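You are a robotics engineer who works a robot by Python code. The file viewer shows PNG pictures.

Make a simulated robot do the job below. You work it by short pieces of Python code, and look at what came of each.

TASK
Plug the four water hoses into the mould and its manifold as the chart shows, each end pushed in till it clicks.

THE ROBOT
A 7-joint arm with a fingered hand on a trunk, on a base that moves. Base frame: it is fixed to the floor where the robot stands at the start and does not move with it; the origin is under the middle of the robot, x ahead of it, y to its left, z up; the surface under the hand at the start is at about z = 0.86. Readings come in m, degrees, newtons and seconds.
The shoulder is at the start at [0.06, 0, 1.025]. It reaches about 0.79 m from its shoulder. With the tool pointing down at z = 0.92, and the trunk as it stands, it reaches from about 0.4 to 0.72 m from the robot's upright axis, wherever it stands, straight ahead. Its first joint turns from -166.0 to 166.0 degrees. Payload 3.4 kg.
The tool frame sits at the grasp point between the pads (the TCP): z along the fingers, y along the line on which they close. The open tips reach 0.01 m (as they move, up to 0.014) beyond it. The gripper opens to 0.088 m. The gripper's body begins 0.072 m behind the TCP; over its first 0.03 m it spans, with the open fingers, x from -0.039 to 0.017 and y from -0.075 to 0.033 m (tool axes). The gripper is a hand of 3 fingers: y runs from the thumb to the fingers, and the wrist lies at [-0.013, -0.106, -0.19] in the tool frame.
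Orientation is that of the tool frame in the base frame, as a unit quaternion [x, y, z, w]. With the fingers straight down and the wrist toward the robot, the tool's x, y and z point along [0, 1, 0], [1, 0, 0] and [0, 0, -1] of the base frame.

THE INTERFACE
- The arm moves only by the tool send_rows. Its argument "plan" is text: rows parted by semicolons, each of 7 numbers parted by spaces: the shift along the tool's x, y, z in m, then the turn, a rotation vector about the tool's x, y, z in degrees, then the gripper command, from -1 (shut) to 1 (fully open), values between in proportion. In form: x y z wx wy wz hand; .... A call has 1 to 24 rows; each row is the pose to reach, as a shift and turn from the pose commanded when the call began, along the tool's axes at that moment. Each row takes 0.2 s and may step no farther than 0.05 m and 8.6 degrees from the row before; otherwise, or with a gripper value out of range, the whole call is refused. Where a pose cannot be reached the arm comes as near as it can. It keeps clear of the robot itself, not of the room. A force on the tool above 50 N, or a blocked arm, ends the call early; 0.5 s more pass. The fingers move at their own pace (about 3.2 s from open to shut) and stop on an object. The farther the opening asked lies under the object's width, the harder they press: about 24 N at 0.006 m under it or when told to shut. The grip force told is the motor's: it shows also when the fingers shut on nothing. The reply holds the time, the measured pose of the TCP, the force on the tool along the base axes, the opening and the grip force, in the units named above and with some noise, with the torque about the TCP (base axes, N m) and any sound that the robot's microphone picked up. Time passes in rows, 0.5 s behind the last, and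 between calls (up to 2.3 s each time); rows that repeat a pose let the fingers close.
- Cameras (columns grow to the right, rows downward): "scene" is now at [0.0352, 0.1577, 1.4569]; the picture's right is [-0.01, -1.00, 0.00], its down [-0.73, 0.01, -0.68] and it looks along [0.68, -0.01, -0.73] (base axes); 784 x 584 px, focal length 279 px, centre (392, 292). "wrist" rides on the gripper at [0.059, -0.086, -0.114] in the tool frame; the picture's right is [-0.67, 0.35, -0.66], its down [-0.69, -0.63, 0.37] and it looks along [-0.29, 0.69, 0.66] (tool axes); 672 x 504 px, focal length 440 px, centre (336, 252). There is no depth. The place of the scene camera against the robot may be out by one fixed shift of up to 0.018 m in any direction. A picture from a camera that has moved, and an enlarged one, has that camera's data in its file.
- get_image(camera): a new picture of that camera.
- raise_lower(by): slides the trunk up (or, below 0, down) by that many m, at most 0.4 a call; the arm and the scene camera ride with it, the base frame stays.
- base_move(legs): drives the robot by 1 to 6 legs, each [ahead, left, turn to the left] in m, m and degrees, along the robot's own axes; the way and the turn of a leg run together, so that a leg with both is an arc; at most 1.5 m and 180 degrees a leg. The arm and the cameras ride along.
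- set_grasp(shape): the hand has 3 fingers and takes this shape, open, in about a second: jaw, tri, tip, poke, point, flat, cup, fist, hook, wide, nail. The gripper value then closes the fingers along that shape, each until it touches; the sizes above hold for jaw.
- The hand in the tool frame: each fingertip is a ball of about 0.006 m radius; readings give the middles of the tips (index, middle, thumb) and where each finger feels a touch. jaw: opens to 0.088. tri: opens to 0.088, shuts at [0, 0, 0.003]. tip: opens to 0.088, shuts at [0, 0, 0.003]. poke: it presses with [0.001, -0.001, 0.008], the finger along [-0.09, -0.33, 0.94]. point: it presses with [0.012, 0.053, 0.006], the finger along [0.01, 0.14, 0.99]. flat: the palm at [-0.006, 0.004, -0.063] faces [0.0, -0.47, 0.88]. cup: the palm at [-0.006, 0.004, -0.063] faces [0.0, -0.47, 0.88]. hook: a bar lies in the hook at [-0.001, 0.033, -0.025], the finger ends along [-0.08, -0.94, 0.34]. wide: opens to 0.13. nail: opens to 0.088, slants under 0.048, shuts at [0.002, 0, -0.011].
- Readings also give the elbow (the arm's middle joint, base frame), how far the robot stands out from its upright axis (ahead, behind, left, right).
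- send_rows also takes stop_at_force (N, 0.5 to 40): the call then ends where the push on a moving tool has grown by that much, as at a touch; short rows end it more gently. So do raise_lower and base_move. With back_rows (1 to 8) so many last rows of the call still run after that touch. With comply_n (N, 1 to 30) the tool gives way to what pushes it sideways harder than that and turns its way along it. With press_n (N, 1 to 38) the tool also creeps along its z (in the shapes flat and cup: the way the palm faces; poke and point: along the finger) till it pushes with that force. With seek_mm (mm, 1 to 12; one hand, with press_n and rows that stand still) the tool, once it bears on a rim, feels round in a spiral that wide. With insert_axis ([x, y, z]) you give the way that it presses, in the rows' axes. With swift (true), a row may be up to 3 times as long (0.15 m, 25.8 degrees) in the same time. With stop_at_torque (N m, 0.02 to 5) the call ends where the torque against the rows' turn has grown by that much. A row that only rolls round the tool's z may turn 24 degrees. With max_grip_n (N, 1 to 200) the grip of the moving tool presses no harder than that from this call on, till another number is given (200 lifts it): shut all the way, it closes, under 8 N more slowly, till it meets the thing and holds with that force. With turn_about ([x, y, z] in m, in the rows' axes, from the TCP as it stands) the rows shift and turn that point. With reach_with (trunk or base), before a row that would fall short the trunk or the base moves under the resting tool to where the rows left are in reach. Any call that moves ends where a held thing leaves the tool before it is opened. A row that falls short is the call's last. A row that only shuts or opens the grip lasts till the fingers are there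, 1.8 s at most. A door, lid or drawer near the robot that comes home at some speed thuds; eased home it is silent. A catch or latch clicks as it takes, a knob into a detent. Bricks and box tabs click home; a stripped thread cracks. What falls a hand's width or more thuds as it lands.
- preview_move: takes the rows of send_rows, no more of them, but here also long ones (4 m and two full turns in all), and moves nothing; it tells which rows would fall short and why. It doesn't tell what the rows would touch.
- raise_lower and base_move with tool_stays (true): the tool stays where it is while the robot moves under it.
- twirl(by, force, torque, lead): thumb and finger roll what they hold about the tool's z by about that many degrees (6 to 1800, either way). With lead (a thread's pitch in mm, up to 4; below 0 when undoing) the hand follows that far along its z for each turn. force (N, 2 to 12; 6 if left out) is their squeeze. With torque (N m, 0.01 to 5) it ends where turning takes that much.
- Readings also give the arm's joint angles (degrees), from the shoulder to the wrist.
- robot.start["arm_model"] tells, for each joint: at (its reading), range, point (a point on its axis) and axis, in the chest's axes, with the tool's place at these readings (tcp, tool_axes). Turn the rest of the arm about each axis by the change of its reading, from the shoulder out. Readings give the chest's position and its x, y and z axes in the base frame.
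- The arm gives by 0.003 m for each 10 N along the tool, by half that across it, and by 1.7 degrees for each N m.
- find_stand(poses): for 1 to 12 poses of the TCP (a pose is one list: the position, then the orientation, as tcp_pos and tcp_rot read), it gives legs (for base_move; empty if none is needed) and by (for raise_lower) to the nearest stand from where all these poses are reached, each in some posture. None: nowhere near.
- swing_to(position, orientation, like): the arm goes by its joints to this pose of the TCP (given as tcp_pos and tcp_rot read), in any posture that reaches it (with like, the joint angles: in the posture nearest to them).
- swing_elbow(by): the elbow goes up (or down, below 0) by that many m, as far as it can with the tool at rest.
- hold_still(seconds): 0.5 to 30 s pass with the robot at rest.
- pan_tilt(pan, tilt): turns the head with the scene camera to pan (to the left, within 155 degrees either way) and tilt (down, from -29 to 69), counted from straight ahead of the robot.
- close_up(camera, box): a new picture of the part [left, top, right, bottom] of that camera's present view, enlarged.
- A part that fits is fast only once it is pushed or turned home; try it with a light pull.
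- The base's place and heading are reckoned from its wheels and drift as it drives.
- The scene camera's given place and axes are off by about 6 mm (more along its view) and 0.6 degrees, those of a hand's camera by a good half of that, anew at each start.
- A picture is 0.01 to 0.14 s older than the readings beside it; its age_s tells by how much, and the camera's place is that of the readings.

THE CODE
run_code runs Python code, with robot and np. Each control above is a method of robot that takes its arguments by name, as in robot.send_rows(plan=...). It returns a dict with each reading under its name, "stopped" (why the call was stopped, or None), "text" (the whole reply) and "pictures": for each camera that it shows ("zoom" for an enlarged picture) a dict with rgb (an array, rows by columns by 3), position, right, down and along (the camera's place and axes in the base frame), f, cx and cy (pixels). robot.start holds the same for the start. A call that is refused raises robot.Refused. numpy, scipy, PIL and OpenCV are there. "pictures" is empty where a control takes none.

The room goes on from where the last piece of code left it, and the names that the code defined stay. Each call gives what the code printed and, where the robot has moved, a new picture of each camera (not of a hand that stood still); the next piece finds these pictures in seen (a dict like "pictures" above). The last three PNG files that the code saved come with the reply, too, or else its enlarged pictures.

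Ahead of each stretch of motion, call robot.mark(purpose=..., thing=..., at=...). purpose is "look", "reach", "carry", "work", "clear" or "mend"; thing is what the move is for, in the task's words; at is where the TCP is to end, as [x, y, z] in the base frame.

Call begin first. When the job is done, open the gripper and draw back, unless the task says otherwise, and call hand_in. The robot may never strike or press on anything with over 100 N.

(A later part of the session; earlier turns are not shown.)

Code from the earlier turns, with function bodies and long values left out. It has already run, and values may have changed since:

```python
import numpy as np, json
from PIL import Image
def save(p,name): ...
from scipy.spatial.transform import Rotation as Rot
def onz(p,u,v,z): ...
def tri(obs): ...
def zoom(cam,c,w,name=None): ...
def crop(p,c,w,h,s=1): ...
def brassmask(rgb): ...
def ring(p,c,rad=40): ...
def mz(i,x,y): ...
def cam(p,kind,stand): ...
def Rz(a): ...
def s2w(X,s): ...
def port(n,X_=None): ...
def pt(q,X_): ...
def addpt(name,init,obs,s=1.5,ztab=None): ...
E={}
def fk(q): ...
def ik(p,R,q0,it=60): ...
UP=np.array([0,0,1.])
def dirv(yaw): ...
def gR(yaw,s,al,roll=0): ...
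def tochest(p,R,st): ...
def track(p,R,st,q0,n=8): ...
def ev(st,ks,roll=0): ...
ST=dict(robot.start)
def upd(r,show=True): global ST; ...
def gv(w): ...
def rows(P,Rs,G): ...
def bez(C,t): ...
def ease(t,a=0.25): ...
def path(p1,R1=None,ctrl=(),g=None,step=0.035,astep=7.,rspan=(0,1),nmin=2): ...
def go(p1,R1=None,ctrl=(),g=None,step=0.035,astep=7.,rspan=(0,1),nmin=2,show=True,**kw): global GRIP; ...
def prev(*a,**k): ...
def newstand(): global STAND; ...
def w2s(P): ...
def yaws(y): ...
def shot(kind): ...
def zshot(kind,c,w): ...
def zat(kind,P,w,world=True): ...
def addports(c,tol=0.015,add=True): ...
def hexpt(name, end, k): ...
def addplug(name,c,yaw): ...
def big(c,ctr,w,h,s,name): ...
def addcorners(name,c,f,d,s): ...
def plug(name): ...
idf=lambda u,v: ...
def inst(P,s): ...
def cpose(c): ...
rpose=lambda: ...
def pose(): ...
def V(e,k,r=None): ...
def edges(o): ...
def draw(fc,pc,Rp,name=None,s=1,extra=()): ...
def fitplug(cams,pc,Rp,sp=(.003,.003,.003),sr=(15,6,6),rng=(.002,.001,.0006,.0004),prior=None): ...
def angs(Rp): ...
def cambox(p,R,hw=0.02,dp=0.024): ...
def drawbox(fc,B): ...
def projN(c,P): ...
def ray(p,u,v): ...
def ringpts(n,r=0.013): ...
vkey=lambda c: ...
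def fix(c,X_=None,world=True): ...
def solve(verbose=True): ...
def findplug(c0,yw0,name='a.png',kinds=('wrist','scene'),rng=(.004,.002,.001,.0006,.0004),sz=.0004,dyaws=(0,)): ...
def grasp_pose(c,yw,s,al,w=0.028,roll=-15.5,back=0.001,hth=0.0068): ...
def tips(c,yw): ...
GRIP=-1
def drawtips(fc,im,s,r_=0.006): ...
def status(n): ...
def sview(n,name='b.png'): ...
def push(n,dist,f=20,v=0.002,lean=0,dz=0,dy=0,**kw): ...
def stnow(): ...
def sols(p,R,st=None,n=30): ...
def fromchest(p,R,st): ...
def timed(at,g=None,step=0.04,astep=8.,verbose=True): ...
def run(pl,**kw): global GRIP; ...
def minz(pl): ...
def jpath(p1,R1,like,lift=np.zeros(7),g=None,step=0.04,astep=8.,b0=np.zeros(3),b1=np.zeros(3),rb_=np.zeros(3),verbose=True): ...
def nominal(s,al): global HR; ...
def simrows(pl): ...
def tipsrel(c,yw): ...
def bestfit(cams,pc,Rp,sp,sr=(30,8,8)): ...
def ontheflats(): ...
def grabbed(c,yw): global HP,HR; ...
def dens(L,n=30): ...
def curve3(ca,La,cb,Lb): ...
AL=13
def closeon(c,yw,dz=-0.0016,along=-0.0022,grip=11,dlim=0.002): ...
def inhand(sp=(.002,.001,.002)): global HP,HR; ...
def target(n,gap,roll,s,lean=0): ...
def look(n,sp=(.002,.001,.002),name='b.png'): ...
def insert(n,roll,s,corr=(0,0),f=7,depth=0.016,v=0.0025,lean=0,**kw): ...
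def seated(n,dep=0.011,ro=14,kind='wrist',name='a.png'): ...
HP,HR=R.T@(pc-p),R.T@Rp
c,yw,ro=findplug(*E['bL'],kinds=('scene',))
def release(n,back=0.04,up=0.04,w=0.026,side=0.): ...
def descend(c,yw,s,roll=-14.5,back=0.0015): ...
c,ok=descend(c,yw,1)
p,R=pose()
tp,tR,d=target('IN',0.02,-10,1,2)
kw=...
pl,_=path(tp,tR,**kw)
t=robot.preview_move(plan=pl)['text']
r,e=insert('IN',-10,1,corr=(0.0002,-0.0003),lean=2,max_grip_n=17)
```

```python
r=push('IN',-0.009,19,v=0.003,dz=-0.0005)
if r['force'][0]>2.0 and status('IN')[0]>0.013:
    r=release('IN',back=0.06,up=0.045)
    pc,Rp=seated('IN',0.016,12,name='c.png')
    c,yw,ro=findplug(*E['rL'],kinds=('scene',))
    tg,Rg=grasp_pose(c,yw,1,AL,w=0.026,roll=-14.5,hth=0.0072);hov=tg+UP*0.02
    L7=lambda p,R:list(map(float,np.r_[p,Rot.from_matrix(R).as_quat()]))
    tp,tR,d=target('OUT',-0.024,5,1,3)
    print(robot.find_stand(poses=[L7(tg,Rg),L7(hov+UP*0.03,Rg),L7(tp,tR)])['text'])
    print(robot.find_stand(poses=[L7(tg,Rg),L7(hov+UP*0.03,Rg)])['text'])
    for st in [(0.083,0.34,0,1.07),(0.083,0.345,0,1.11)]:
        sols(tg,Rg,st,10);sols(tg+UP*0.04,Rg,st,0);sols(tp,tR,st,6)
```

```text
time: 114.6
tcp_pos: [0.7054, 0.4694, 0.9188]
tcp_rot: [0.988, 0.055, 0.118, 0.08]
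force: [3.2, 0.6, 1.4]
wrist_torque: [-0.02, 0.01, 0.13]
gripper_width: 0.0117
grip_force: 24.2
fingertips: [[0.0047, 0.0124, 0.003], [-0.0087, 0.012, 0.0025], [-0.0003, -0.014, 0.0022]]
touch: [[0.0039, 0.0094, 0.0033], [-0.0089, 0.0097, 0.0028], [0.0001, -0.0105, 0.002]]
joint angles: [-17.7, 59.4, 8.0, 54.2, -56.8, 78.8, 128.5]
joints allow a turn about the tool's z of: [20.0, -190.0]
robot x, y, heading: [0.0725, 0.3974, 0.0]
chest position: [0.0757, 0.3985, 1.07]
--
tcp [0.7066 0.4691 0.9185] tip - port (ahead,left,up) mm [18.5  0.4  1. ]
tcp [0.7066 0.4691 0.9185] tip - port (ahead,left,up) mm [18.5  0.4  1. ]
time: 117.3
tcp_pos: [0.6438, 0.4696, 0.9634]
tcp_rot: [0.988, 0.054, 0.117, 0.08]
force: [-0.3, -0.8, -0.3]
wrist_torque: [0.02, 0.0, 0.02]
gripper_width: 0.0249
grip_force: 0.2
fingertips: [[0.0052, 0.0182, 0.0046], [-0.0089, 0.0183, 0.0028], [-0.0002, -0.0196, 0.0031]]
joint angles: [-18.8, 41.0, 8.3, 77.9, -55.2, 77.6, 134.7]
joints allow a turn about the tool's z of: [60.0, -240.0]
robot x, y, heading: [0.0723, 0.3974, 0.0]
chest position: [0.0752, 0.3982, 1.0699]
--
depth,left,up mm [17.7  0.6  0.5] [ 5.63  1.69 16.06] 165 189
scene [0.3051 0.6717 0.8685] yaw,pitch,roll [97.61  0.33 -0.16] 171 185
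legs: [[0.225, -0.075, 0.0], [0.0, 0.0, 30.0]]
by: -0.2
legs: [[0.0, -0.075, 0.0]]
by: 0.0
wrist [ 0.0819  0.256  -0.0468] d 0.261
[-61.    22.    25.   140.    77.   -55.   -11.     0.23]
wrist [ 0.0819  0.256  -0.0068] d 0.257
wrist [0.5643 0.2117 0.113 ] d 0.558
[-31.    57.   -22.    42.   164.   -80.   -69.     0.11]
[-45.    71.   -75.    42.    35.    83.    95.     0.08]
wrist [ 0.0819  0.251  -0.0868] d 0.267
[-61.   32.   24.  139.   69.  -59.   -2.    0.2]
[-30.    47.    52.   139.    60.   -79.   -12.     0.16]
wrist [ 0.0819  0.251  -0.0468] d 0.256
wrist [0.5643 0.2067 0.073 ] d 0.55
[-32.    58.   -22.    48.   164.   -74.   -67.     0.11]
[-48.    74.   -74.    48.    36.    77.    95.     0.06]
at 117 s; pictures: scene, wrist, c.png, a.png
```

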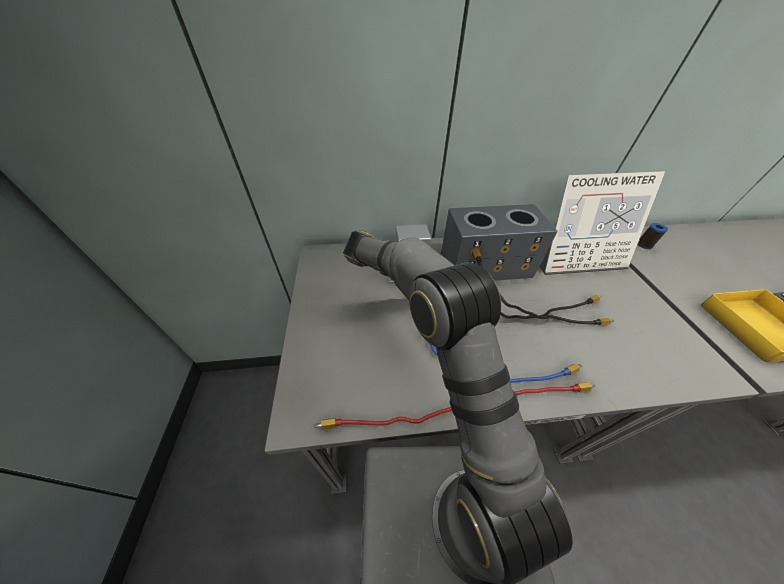

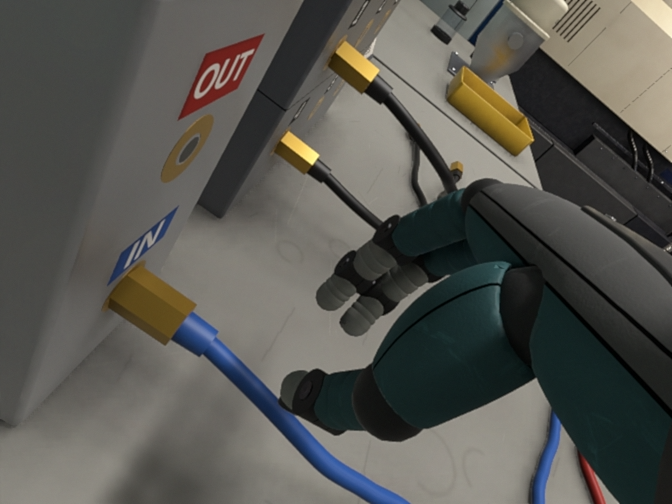

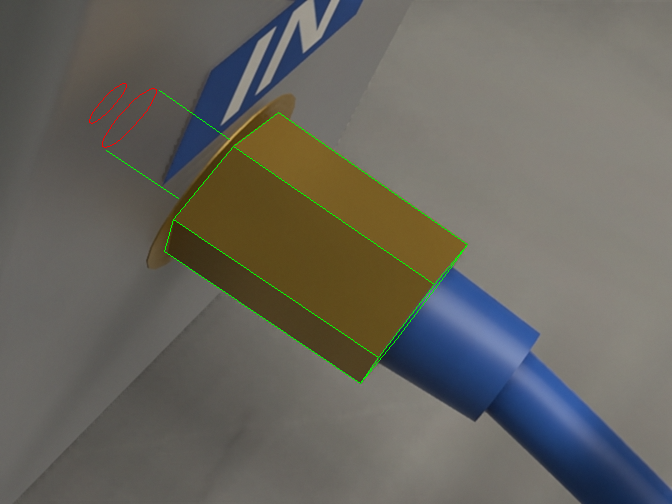

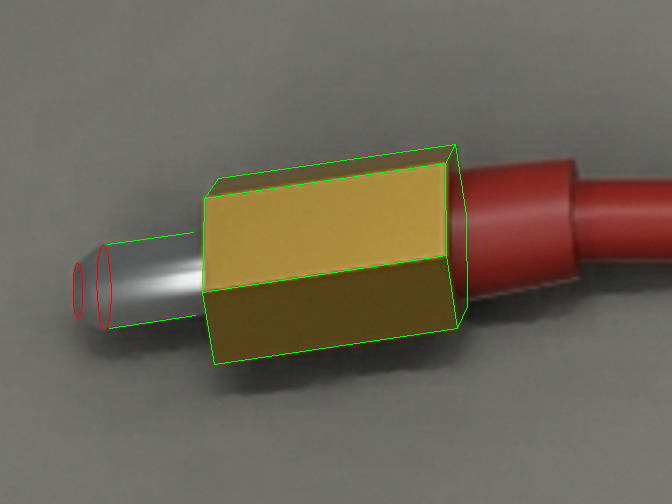

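```python
addports(shot('wrist'))
robot.mark(purpose='reach',thing='left end of the red hose',at=list(map(float,tg)))
r=upd(robot.base_move(legs=[[0.008,-0.06,0]]));newstand()
addports(shot('wrist'));addports(zshot('scene',(480,260),170));r=solve()
c,yw,ro=findplug(c,yw,kinds=('scene',))
tg,Rg=grasp_pose(c,yw,1,AL,w=0.026,roll=-14.5,hth=0.0072);hov=tg+UP*0.02;p,R=pose()
for end in (tg-UP*0.003,hov):
    kw=dict(ctrl=[p-d*0.06+np.array([0,0.12,0.02]),hov+UP*0.08+np.array([0.08,0.03,0])],rspan=(0.03,0.95),astep=8,step=0.045)
    pl,_=path(end,Rg,**kw);t=robot.preview_move(plan=pl)['text'];print(pl.count(';')+1,t);simrows(pl)
```

```text
wrist OUT off mm [-1.6 -1.1] size [0.988 0.964]
time: 118.6
tcp_pos: [0.6518, 0.4094, 0.9632]
tcp_rot: [0.989, 0.053, 0.116, 0.08]
force: [0.3, -0.5, 0.5]
wrist_torque: [0.02, 0.0, 0.0]
gripper_width: 0.0246
grip_force: 0.1
fingertips: [[0.0052, 0.0182, 0.0046], [-0.0089, 0.0183, 0.0028], [0.0004, -0.0191, 0.0029]]
joint angles: [-18.8, 41.0, 8.3, 77.8, -55.2, 77.8, 134.6]
robot x, y, heading: [0.0825, 0.3361, 0.4]
chest position: [0.0827, 0.3379, 1.0693]
--
  scene 2 off mm [0.6 0.3] size [1.01  0.994]
  scene 3 off mm [0.6 0.3] size [1.015 0.999]
  scene 6 off mm [0.7 0.4] size [1.01  0.992]
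wt [-0.0024 -0.0033 -0.0045] +- [0.0004 0.0005 0.0007]
wr [ 0.0021  0.0033 -0.0002] +- [0.0017 0.0016 0.0019]
st [ 0.0087  0.0071 -0.0026] +- [0.0016 0.0017 0.0017]
sr [ 0.0003  0.0125 -0.0021] +- [0.0023 0.0019 0.0019]
mould [0.7462 0.2022 0.0994 0.9144 0.075  0.0901] +- [0.001  0.0008 0.0031 0.0005 0.0002 0.0002]
man [0.0002 0.2701] +- [0.0005 0.0005]
table [0.859] +- [0.0004]
stand1 [ 0.0006 -0.0016  0.004 ] +- [0.0011 0.0016 0.002 ]
hex [0.028  0.0106] +- [0.0002 0.0001]
k1L [0.6315 0.3436 1.674 ] +- [0.0012 0.0009 0.0079]
wk [-0.0001  0.    ] +- [0.0009 0.001 ]
sk [-0. -0.] +- [0.001 0.001]
stand2 [0. 0. 0.] +- [0.008 0.008 0.015]
stand3 [ 0.0007 -0.0022  0.0059] +- [0.0012 0.0016 0.0021]
stand4 [ 0.0014 -0.0008  0.0044] +- [0.0017 0.0045 0.0067]
rms 0.33 max 1.65 74 111
scene [0.305  0.672  0.8684] yaw,pitch,roll [97.64  0.17 10.17] 116 187
17 every row is in reach
fingertips at the last pose, as now bent (base frame): [[0.321, 0.679, 0.874], [0.324, 0.665, 0.872], [0.285, 0.669, 0.864]]
model: q [ -54.   24.   31.  140. -104.   57.  169.] err 0.0 lowest elbow z 1.243
17 every row is in reach
fingertips at the last pose, as now bent (base frame): [[0.321, 0.679, 0.897], [0.324, 0.665, 0.895], [0.285, 0.669, 0.887]]
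model: q [-53.  18.  33. 141. -99.  55. 164.] err 0.0 lowest elbow z 1.243
at 119 s; pictures: scene, wrist, a.png
```

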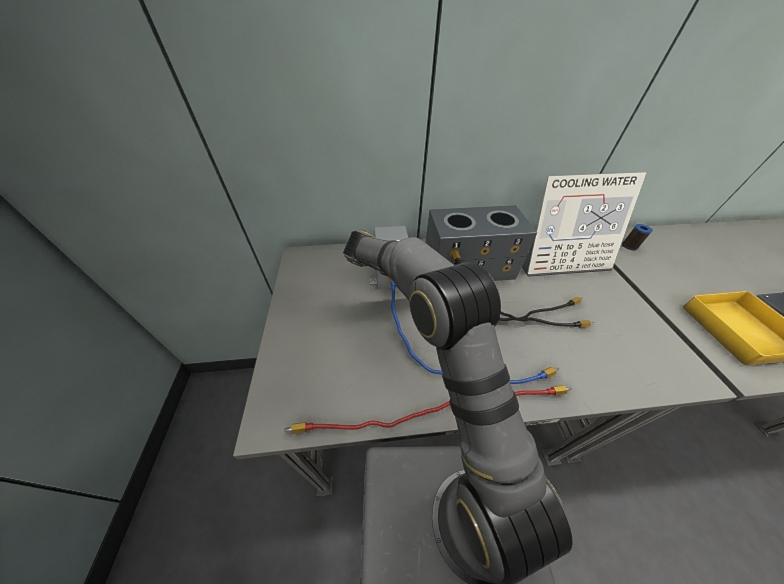

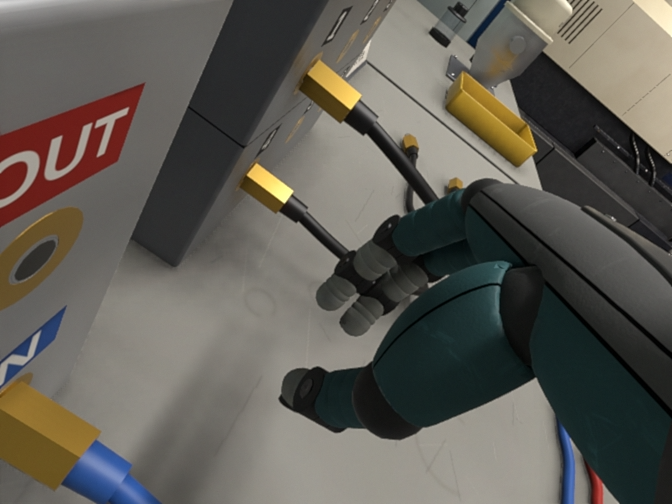

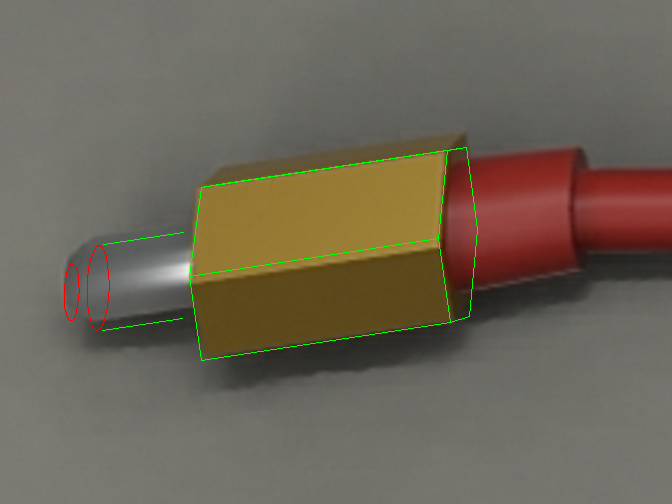

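```python
robot.mark(purpose='reach',thing='left end of the red hose',at=list(map(float,tg)))
r=run(pl)
c,yw2,ro=findplug(c,yw,sz=.001,kinds=('wrist',),name='c.png');tips(c,yw)
if r['stopped'] is None and abs(yw2-yw)<4 and np.linalg.norm((c-tg)[:2])<0.006:
    c,ok=descend(c,yw,1)
    if ok: r=closeon(c,yw,along=-0.0027)
```

```text
time: 123.1
tcp_pos: [0.3034, 0.6703, 0.8952]
tcp_rot: [0.639, 0.751, 0.169, -0.003]
force: [0.6, -0.3, -1.2]
wrist_torque: [0.0, 0.0, 0.0]
gripper_width: 0.0246
grip_force: 0.0
fingertips: [[0.0052, 0.0182, 0.0046], [-0.0089, 0.0183, 0.0028], [0.0004, -0.0191, 0.0029]]
joint angles: [-53.9, 17.0, 31.5, 140.7, -98.4, 53.9, 163.4]
joints allow a turn about the tool's z of: [160.0, -10.0]
robot x, y, heading: [0.0825, 0.3361, 0.4]
chest position: [0.082, 0.3376, 1.0697]
--
wrist [0.3052 0.6741 0.8692] yaw,pitch,roll [97.34  0.27  0.07] 87 89
tips rel. plug mm [array([  3.4, -17.9,  26.3]), array([-10.8, -18.3,  25. ]), array([-1.6, 18.4, 17.5])]
time: 125.1
tcp_pos: [0.3028, 0.6721, 0.875]
tcp_rot: [0.639, 0.751, 0.169, -0.003]
force: [1.0, -0.1, 0.5]
wrist_torque: [0.05, 0.02, -0.01]
gripper_width: 0.0253
grip_force: 0.0
fingertips: [[0.0052, 0.0182, 0.0046], [-0.0089, 0.0183, 0.0028], [0.0001, -0.0197, 0.0032]]
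joint angles: [-54.9, 22.2, 30.4, 140.0, -102.5, 56.3, 167.6]
joints allow a turn about the tool's z of: [170.0, -20.0]
robot x, y, heading: [0.0825, 0.3361, 0.4]
chest position: [0.082, 0.3377, 1.0697]
stopped in row 7: the force on the tool changed by as much as was asked; the commanded pose now lies on the row's line, as far along as the tool got
--
[0.3047 0.6725 0.8733] [0.3046 0.6738 0.8746]
wrist [0.306  0.6727 0.8687] yaw,pitch,roll [97.34  0.09 60.  ] 133 138
tips rel. plug mm [array([  7.3, -17.2,   7.3]), array([ -6.8, -17.7,   5.9]), array([ 2.1, 19.5, -2.1])]
line 0.0023 dz,dl,da [-0.0016 -0.001  -0.002 ]
time: 126.2
tcp_pos: [0.3032, 0.6709, 0.8733]
tcp_rot: [0.639, 0.751, 0.17, -0.002]
force: [0.5, 1.1, 1.1]
mean force: [0.16, 0.96, 2.38]
wrist_torque: [0.0, -0.06, 0.02]
gripper_width: 0.0161
grip_force: 10.8
fingertips: [[0.006, 0.013, 0.0034], [-0.0103, 0.0145, 0.0021], [0.0004, -0.0128, 0.0016]]
touch: [[0.005, 0.0109, 0.0041], [-0.0102, 0.0093, 0.0043], [0.0013, -0.009, 0.002]]
joint angles: [-54.8, 22.4, 30.2, 140.3, -103.2, 56.5, 168.4]
joints allow a turn about the tool's z of: [170.0, -20.0]
robot x, y, heading: [0.0825, 0.3361, 0.4]
chest position: [0.082, 0.3377, 1.0698]
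--
[0.3051 0.6692 0.8691] [96.54  0.11  4.17] 122 125
in hand [-0.0017  0.      0.0036] [0.9736 0.0183 0.2275]
tips (along, up the flat, out, flat) [(7.7, -0.5, 13.0, 150.0), (-8.5, -3.3, 14.3, 150.0), (1.3, 4.9, 12.1, 330.0)]
at 126 s; pictures: scene, wrist, c.png, b.png, a.png
```

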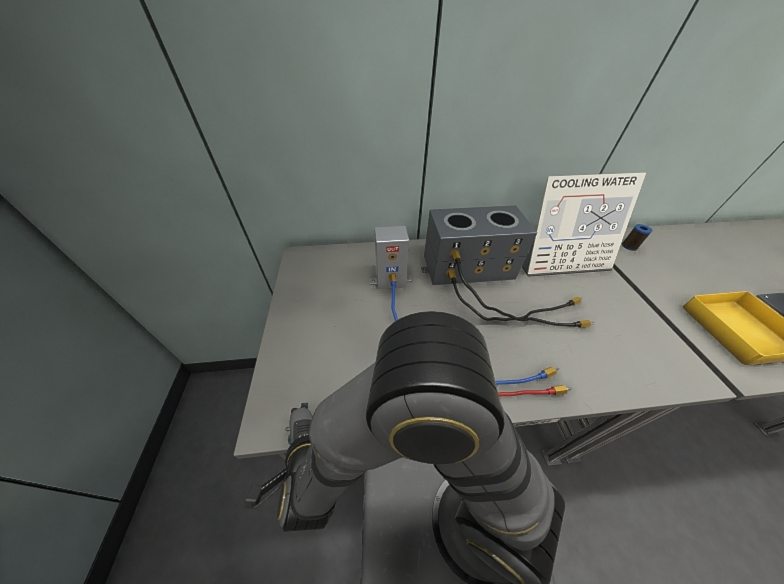

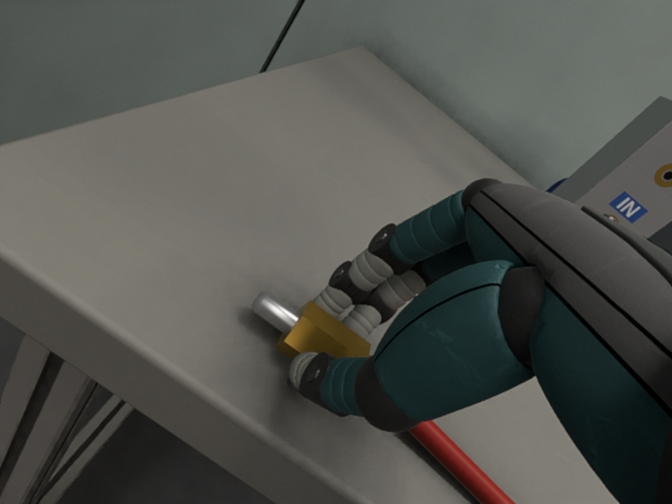

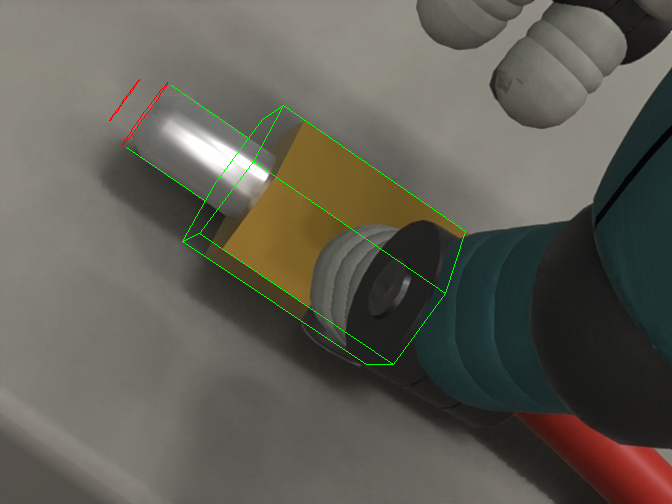

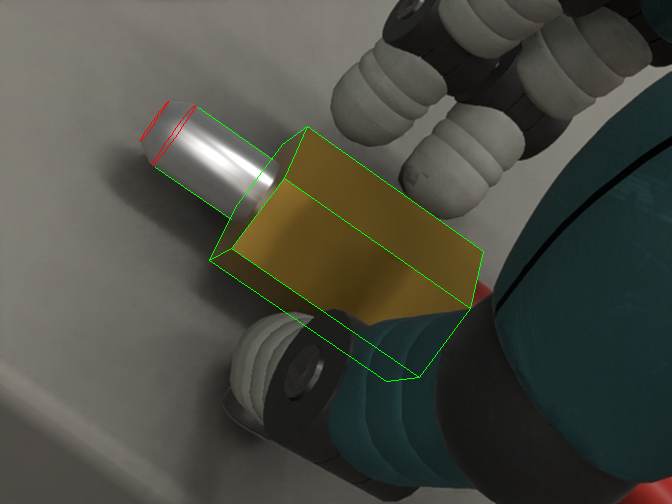

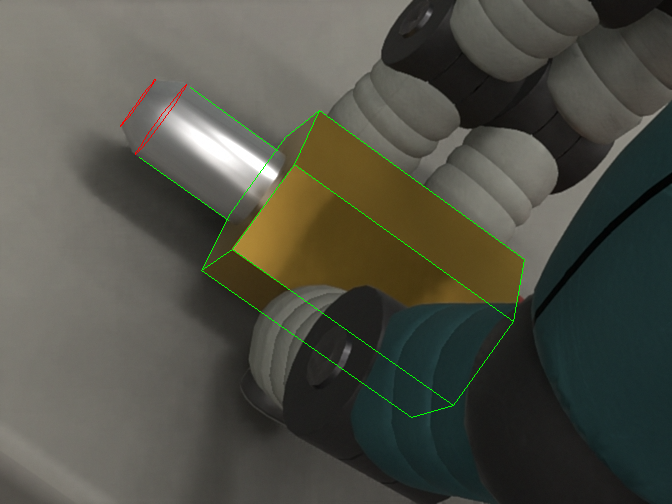

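```python
addports(zshot('scene',(455,262),170));r=solve(False)
tp,tR,d=target('OUT',0.02,3,1,3)
robot.mark(purpose='carry',thing='red hose end to OUT',at=list(map(float,tp)))
r=upd(robot.raise_lower(by=0.045));inhand()
if r['stopped'] is None and r['gripper_width']>0.01 and HP[2]<0.0055:
    nominal(1,9);p,R=pose();tp,tR,d=target('OUT',0.02,3,1,3)
    kw=dict(ctrl=[p+UP*0.03+d*0.04,np.array([0.55,0.65,0.985]),np.array([0.61,0.52,0.995]),tp-d*0.03],rspan=(0.05,0.88),astep=8,step=0.03)
    pl,_=path(tp+d*0.045,tR,**kw);t0=robot.preview_move(plan=pl)['text'];print(t0);simrows(pl)
    pl,_=path(tp,tR,**kw);t=robot.preview_move(plan=pl)['text'];print(pl.count(';')+1,t);simrows(pl)
    if t.startswith('every') and t0.startswith('every'):
        r=run(pl,max_grip_n=16);look('OUT')
```

```text
scene 2 off mm [-0.1 -0. ] size [1.013 1.   ]
  scene 3 off mm [0. 0.] size [1.014 0.997]
  scene 5 off mm [ 0. -0.] size [1.018 0.996]
  scene 6 off mm [0.  0.1] size [1.018 0.993]
  scene OUT off mm [-0.  -0.3] size [0.98  0.976]
rms 0.33 max 1.65 74 116
time: 127.3
tcp_pos: [0.3039, 0.6711, 0.918]
tcp_rot: [0.639, 0.751, 0.169, -0.003]
force: [0.4, -0.4, -1.1]
wrist_torque: [0.01, -0.01, -0.01]
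gripper_width: 0.0153
grip_force: 11.1
fingertips: [[0.0046, 0.0134, 0.0045], [-0.0103, 0.0145, 0.0021], [0.0001, -0.0132, 0.0023]]
touch: [[0.0051, 0.0089, 0.0042], [-0.01, 0.0098, 0.0046], [-0.0008, -0.0089, 0.002]]
joint angles: [-54.7, 22.7, 30.4, 140.3, -103.3, 56.6, 168.4]
robot x, y, heading: [0.0825, 0.3361, 0.4]
chest position: [0.0823, 0.3382, 1.1142]
--
tcp [0.3041 0.67   0.9175] in hand [-0.0021  0.0001  0.0044] [0.9828 0.0149 0.1839] yaw,pitch,roll [97.39  2.43  5.52] inl 121 122
tips (along, up the flat, out, flat) [(6.8, -1.1, 13.2, 150.0), (-8.2, -1.8, 14.5, 150.0), (1.6, 4.7, 12.7, 330.0)]
every row is in reach
fingertips at the last pose, as now bent (base frame): [[0.722, 0.458, 0.989], [0.708, 0.455, 0.986], [0.715, 0.483, 0.991]]
model: q [-19.  62.  11.  39. -46.  84. 121.] err 0.0001 lowest elbow z 1.205
24 every row is in reach
fingertips at the last pose, as now bent (base frame): [[0.678, 0.453, 0.989], [0.663, 0.451, 0.987], [0.67, 0.479, 0.991]]
model: q [-18.  48.  12.  65. -46.  77. 130.] err 0.0 lowest elbow z 1.265
time: 132.4
tcp_pos: [0.6718, 0.4666, 0.9921]
tcp_rot: [0.993, 0.048, 0.102, -0.031]
force: [-0.4, 0.9, -0.2]
wrist_torque: [0.01, -0.03, 0.05]
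gripper_width: 0.0136
grip_force: 15.7
fingertips: [[0.005, 0.0116, 0.0035], [-0.0088, 0.0126, 0.0028], [0.0001, -0.0132, 0.0023]]
touch: [[0.0053, 0.0093, 0.004], [-0.0095, 0.009, 0.0037], [0.0007, -0.0092, 0.0014]]
joint angles: [-19.0, 47.7, 10.2, 64.7, -44.7, 76.4, 129.1]
joints allow a turn about the tool's z of: [30.0, -210.0]
robot x, y, heading: [0.0825, 0.3361, 0.4]
chest position: [0.0831, 0.3377, 1.1144]
--
tcp [0.6711 0.4659 0.991 ] in hand [-0.0022 -0.      0.0047] [0.9897 0.0051 0.1429] yaw,pitch,roll [ 5.24  3.67 25.32] inl 110 116
tips (along, up the flat, out, flat) [(7.0, 0.7, 11.8, 150.0), (-6.7, -0.7, 12.7, 150.0), (1.9, 4.5, 12.7, 330.0)]
port yaw 5.37
tcp [0.6711 0.4659 0.991 ] tip - port (ahead,left,up) mm [-19.4   1.6  -1.6]
at 132 s; pictures: scene, wrist, a.png, b.png
```

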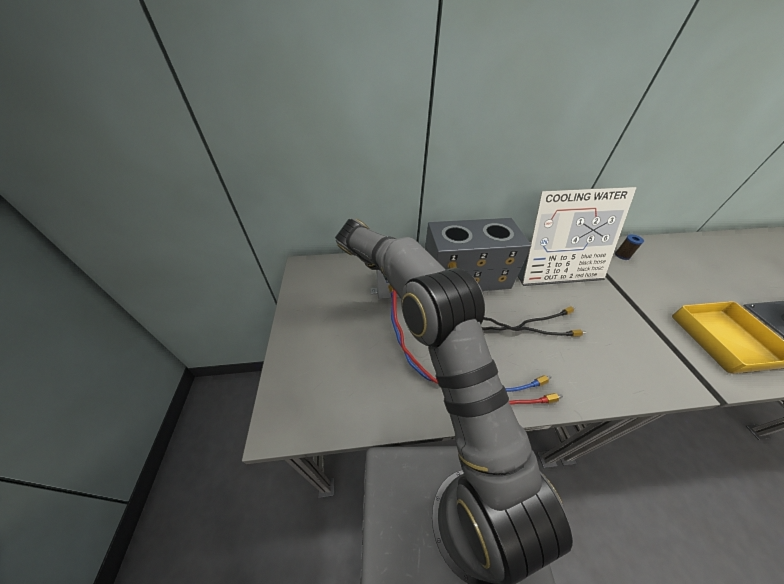

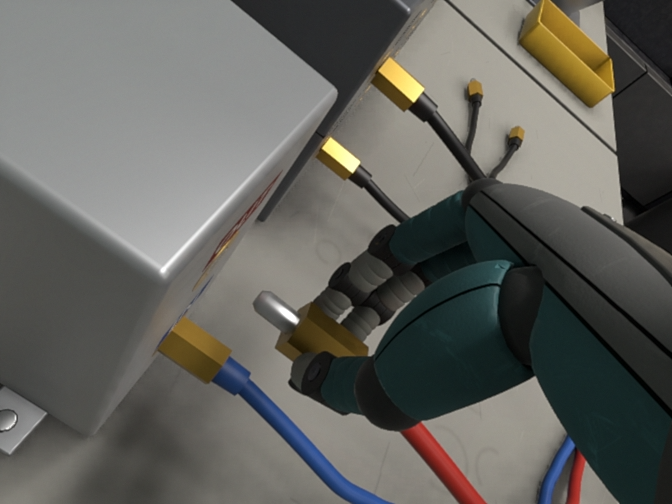

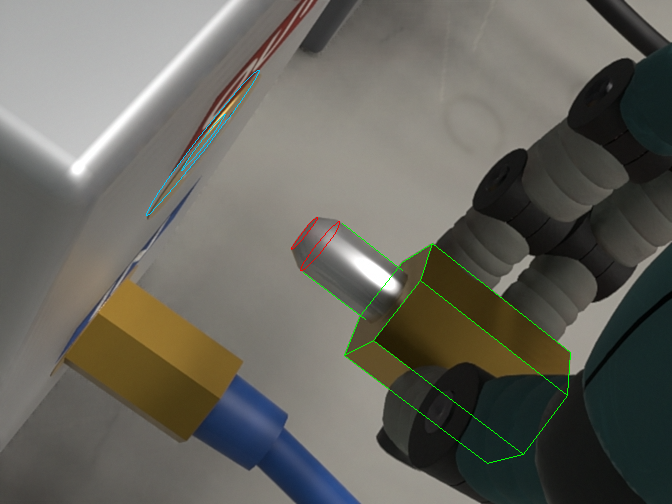

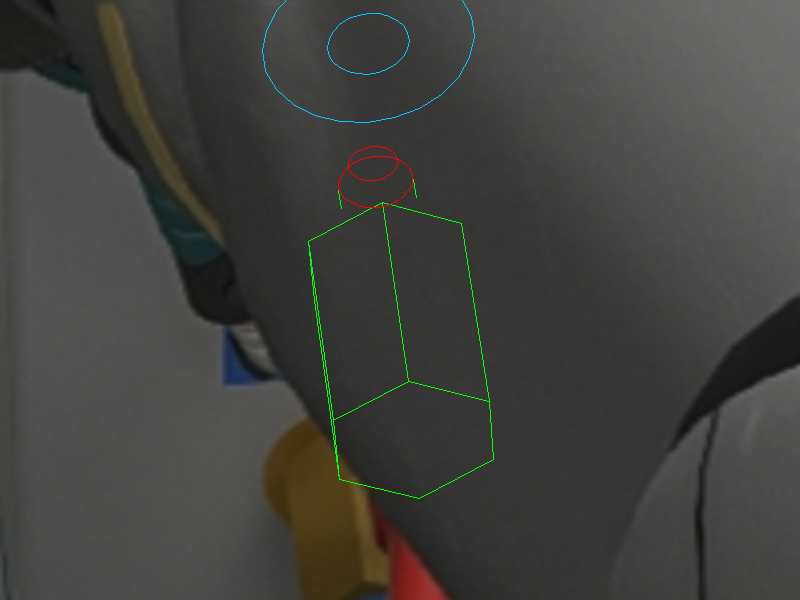

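```python
r,e=insert('OUT',2,1,corr=(0.0002,-0.0003),lean=2.5,max_grip_n=17)
if e[0]>0.008:
    r=push('OUT',0.013,21,v=0.002,lean=1,dz=-0.0012,max_grip_n=200)
```

```text
time: 135.4
tcp_pos: [0.7019, 0.4661, 0.9953]
tcp_rot: [0.994, 0.046, 0.092, -0.024]
force: [-0.7, 0.3, 1.2]
wrist_torque: [-0.02, 0.0, 0.03]
gripper_width: 0.0133
grip_force: 16.8
fingertips: [[0.0046, 0.0118, 0.0029], [-0.0088, 0.0126, 0.0028], [-0.0003, -0.0125, 0.0018]]
touch: [[0.0045, 0.0093, 0.0035], [-0.0088, 0.0095, 0.0049], [-0.0003, -0.01, 0.0024]]
joint angles: [-19.7, 58.0, 9.5, 46.0, -44.3, 82.8, 121.7]
joints allow a turn about the tool's z of: [10.0, -190.0]
robot x, y, heading: [0.0825, 0.3361, 0.4]
chest position: [0.0829, 0.3377, 1.1144]
stopped in row 12: the force on the tool changed by as much as was asked; the commanded pose now lies on the row's line, as far along as the tool got
--
tcp [0.7022 0.4662 0.9935] tip - port (ahead,left,up) mm [11.4 -1.   0.3]
time: 137.9
tcp_pos: [0.704, 0.4657, 0.9947]
tcp_rot: [0.995, 0.04, 0.092, -0.021]
force: [-14.6, -5.2, 1.0]
wrist_torque: [0.04, 0.09, -0.36]
gripper_width: 0.0123
grip_force: 23.2
fingertips: [[0.0092, 0.01, 0.0029], [-0.0101, 0.0118, 0.0025], [-0.003, -0.0129, 0.0022]]
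touch: [[0.0104, 0.0104, 0.0041], [-0.0097, 0.0088, 0.003], [-0.0011, -0.0099, 0.0017]]
joint angles: [-20.2, 61.2, 9.0, 40.8, -44.2, 85.0, 120.7]
joints allow a turn about the tool's z of: [0.0, -190.0]
robot x, y, heading: [0.0825, 0.3361, 0.4]
chest position: [0.0801, 0.3378, 1.1136]
stopped in row 7: the force on the tool changed by as much as was asked; the commanded pose now lies on the row's line, as far along as the tool got
--
tcp [0.7062 0.4662 0.9936] tip - port (ahead,left,up) mm [15.5 -1.8  0.3]
at 138 s; pictures: scene, wrist
```

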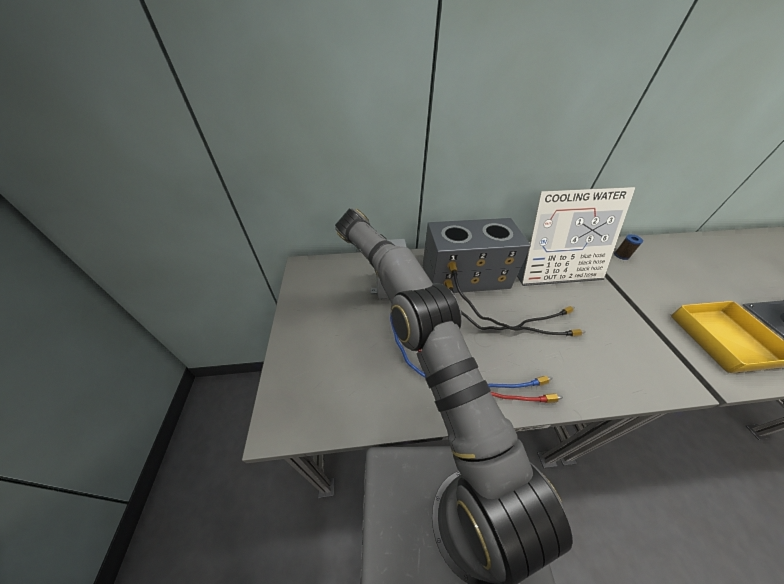

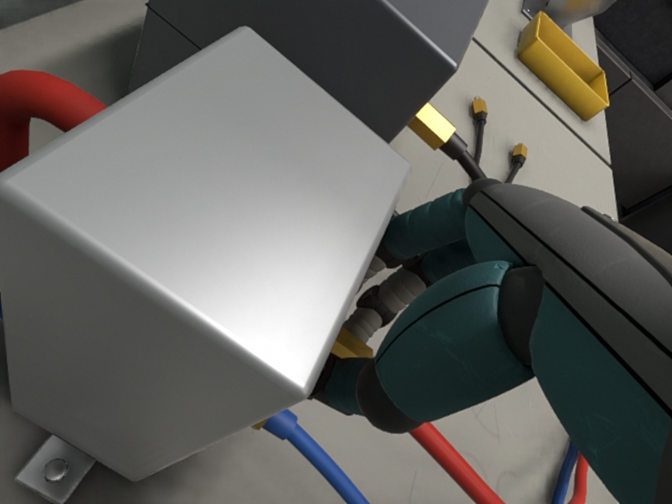

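```python
p,R=pose()
P=[p-d*0.002,p-d*0.005,p-d*0.006,p-d*0.006,p-d*0.012,p-d*0.019,p-d*0.023]
robot.mark(purpose='mend',thing='red hose end in OUT',at=list(map(float,P[-1])))
r=run(rows(P,[R]*7,[gv(0.023)]*7));status('OUT')
pc,Rp=seated('OUT',0.011,25);p,R=pose();HP,HR=R.T@(pc-p),R.T@Rp;ontheflats()
```

```text
time: 140.5
tcp_pos: [0.6854, 0.4644, 0.9931]
tcp_rot: [0.993, 0.049, 0.101, -0.025]
force: [-0.5, 0.2, 0.5]
wrist_torque: [0.0, 0.01, 0.02]
gripper_width: 0.0245
grip_force: 0.1
fingertips: [[0.0051, 0.0169, 0.0029], [-0.0093, 0.0189, 0.0029], [0.0001, -0.0179, 0.0016]]
joint angles: [-19.8, 52.1, 8.9, 57.0, -44.2, 78.6, 125.9]
joints allow a turn about the tool's z of: [20.0, -100.0]
robot x, y, heading: [0.0825, 0.3361, 0.4]
chest position: [0.0828, 0.3379, 1.1134]
--
tcp [0.6865 0.4654 0.9916] tip - port (ahead,left,up) mm [-4.2 -0.4 -1.1]
depth,left,up mm [11.1  0.3 -0.2] [ 6.02  1.39 25.51] 146 156
tips (along, up the flat, out, flat) [(-8.5, -0.5, 17.2, 150.0), (-22.6, -3.3, 18.8, 150.0), (-13.4, 4.0, 17.3, 330.0)]
at 141 s; pictures: scene, wrist, a.png
```

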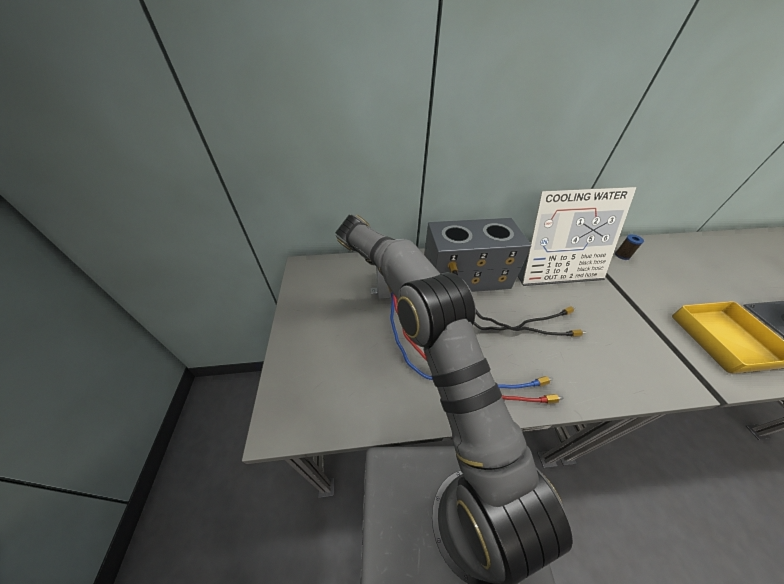

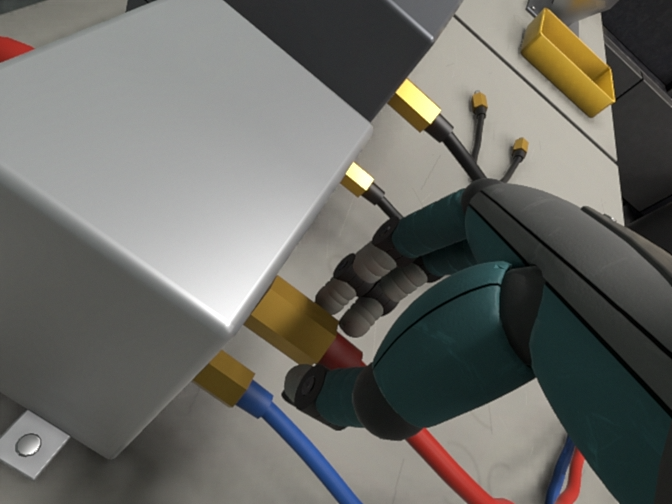

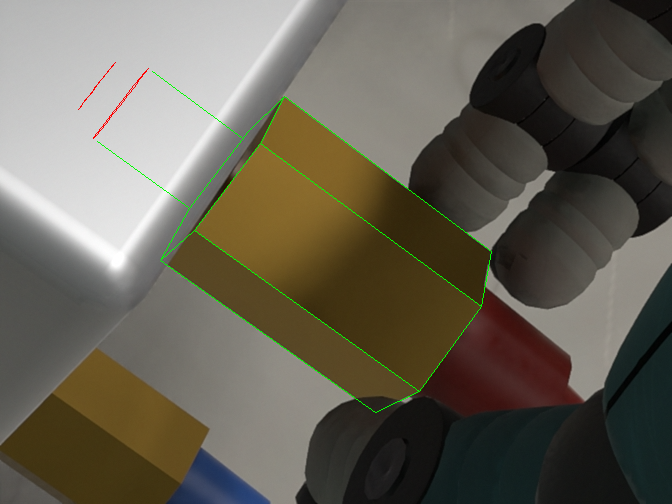

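```python
p,R=pose();R1=Rot.from_rotvec(d*np.radians(-6)).as_matrix()@R;e=pc-R1@HP+d*0.004
P=[(p+e)/2,e,e,e,e]
robot.mark(purpose='mend',thing='red hose end in OUT',at=list(map(float,e)))
r=run(rows(P,[Rot.from_rotvec(d*np.radians(-3)).as_matrix()@R]+[R1]*4,[GRIP,-1,-1,-1,-1]),max_grip_n=20)
p,R=pose();HP,HR=R.T@(pc-p),R.T@Rp;ontheflats()
if r['gripper_width']>0.008:
    r=push('OUT',0.014,21,v=0.002,dz=-0.001,max_grip_n=200)
```

```text
time: 142.0
tcp_pos: [0.6894, 0.4667, 0.9947]
tcp_rot: [0.993, 0.053, 0.104, 0.029]
force: [0.3, -0.3, 0.2]
mean force: [-0.39, 0.24, 0.22]
wrist_torque: [0.0, 0.0, -0.05]
gripper_width: 0.0133
grip_force: 20.0
fingertips: [[0.0055, 0.013, 0.0036], [-0.0087, 0.012, 0.0036], [0.0006, -0.0123, 0.0017]]
touch: [[0.0049, 0.0107, 0.0022], [-0.0092, 0.0078, 0.0027], [0.0003, -0.0073, 0.0023]]
joint angles: [-23.3, 55.9, 6.4, 52.1, -47.6, 82.7, 126.1]
joints allow a turn about the tool's z of: [10.0, -100.0]
robot x, y, heading: [0.0825, 0.3361, 0.4]
chest position: [0.0829, 0.3381, 1.1134]
--
tips (along, up the flat, out, flat) [(-3.0, 1.8, 13.7, 150.0), (-17.0, -0.8, 12.6, 150.0), (-8.2, 3.0, 11.6, 330.0)]
time: 143.9
tcp_pos: [0.6965, 0.4669, 0.9935]
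tcp_rot: [0.993, 0.049, 0.101, 0.032]
force: [-19.4, -2.6, 2.6]
wrist_torque: [-0.05, 0.04, -0.25]
gripper_width: 0.0112
grip_force: 24.1
fingertips: [[0.0094, 0.011, 0.0025], [-0.0099, 0.0121, 0.0028], [-0.0047, -0.0116, 0.0023]]
touch: [[0.0074, 0.0091, 0.0029], [-0.0089, 0.01, 0.0033], [-0.0036, -0.0074, 0.0019]]
joint angles: [-23.3, 60.4, 6.2, 44.3, -47.3, 85.4, 123.2]
joints allow a turn about the tool's z of: [0.0, -100.0]
robot x, y, heading: [0.0824, 0.3361, 0.4]
chest position: [0.0795, 0.3376, 1.1144]
heard: snap
--
tcp [0.6991 0.466  0.993 ] tip - port (ahead,left,up) mm [18.8 -0.7 -0.2]
at 144 s; pictures: scene, wrist
```

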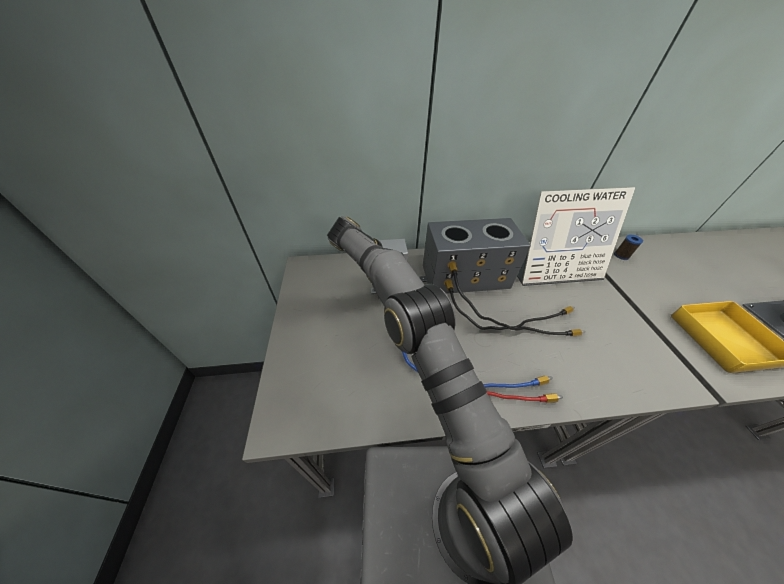

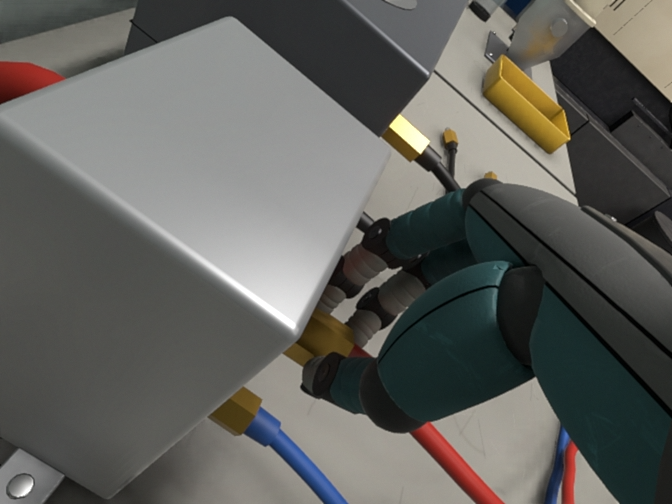

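```python
r=push('OUT',-0.012,25,v=0.003,dz=-0.0003)
pc,Rp=seated('OUT',0.016,25,name='b.png')
if r['force'][0]>2.0 and status('OUT')[0]>0.012:
    r=release('OUT',back=0.07,up=0.05)
    pc,Rp=seated('OUT',0.016,25,name='c.png')
```

```text
time: 145.2
tcp_pos: [0.6938, 0.4664, 0.9928]
tcp_rot: [0.993, 0.054, 0.104, 0.029]
force: [3.5, 3.0, 3.3]
wrist_torque: [0.03, -0.05, -0.07]
gripper_width: 0.0112
grip_force: 24.4
fingertips: [[0.0094, 0.011, 0.0025], [-0.0099, 0.0121, 0.0028], [-0.0016, -0.0115, 0.0018]]
touch: [[0.0088, 0.0091, 0.0026], [-0.0094, 0.0082, 0.0033], [-0.0016, -0.0083, 0.0017]]
joint angles: [-23.3, 56.9, 6.0, 50.5, -47.5, 82.9, 125.4]
joints allow a turn about the tool's z of: [10.0, -100.0]
robot x, y, heading: [0.0828, 0.3362, 0.4]
chest position: [0.0835, 0.3391, 1.1133]
--
tcp [0.6954 0.4655 0.9925] tip - port (ahead,left,up) mm [15.2 -0.5 -0.5]
depth,left,up mm [15.3  0.2  0.8] [ 7.84  1.7  25.78] 77 83
tcp [0.6954 0.4655 0.9925] tip - port (ahead,left,up) mm [15.2 -0.5 -0.5]
time: 148.7
tcp_pos: [0.6219, 0.463, 1.0423]
tcp_rot: [0.993, 0.055, 0.102, 0.029]
force: [-1.0, 1.0, 0.3]
wrist_torque: [0.0, 0.01, -0.01]
gripper_width: 0.0262
grip_force: 0.1
fingertips: [[0.005, 0.0188, 0.0042], [-0.0105, 0.0193, 0.0035], [-0.0001, -0.0207, 0.002]]
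joint angles: [-25.3, 35.9, 6.5, 76.7, -45.7, 81.7, 131.4]
joints allow a turn about the tool's z of: [50.0, -90.0]
robot x, y, heading: [0.0825, 0.3361, 0.4]
chest position: [0.083, 0.3389, 1.1144]
--
depth,left,up mm [14.9  0.5  0.1] [ 7.13  1.48 25.63] 135 147
at 149 s; pictures: scene, wrist, b.png, c.png
```

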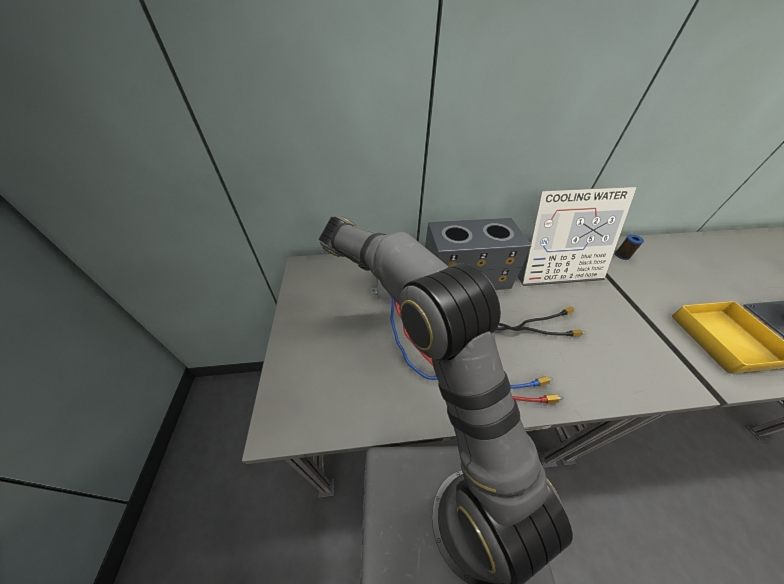

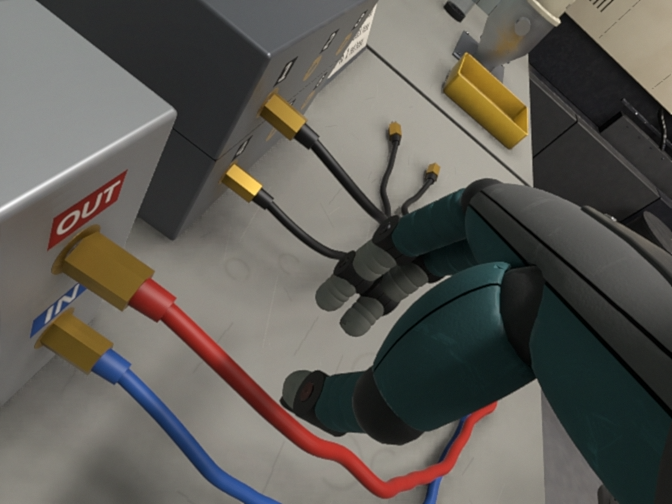

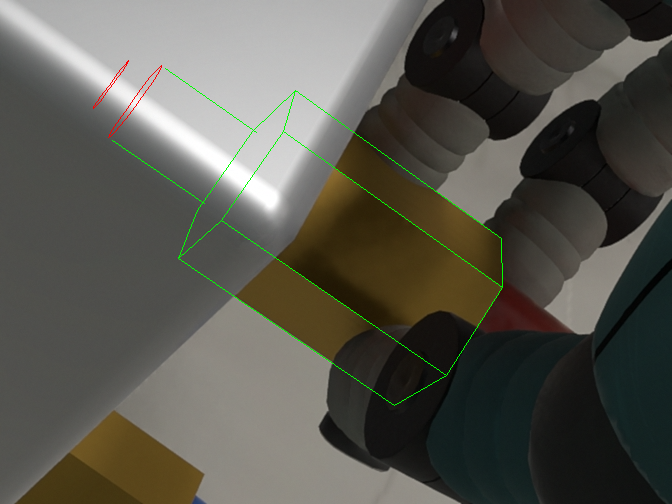

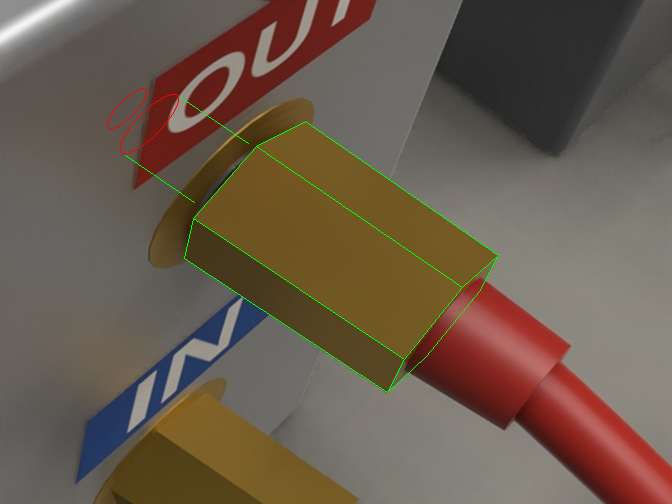

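```python
fs=fix(shot('scene'),world=False)
RE={}
for k,uv,y0 in (('bR',(541,382),-70),('rR',(551,399),-88),('k2R',(574,333),-88),('k1R',(568,311),-70)):
    RE[k]=findplug(onz(fs,*uv,0.868),y0,kinds=('scene',),dyaws=(0,-10,10),name=k+'.jpg')
m=Image.new('RGB',(1344,1008))
for i,k in enumerate(RE): m.paste(Image.open(k+'.jpg'),(672*(i%2),504*(i//2)))
m.resize((1008,756)).save('a.png')
cL=zshot('scene',(570,445),140);save(cL,'b.png')
cS=zshot('scene',(500,330),220);save(cS,'c.png')
print(ST['stands out'])
```

```text
scene [0.4241 0.0877 0.8685] yaw,pitch,roll [-75.61   0.24   0.03] 173 180
scene [0.3784 0.0838 0.8685] yaw,pitch,roll [-85.77   0.17  -0.42] 152 163
scene [ 0.571  -0.0684  0.8684] yaw,pitch,roll [-84.31   0.22  -0.34] 183 183
scene [ 0.655  -0.0831  0.8684] yaw,pitch,roll [-65.04  -0.11  -1.54] 138 180
[0.577, 0.263, 0.3, 0.28]
at 149 s; pictures: a.png, b.png, c.png
```

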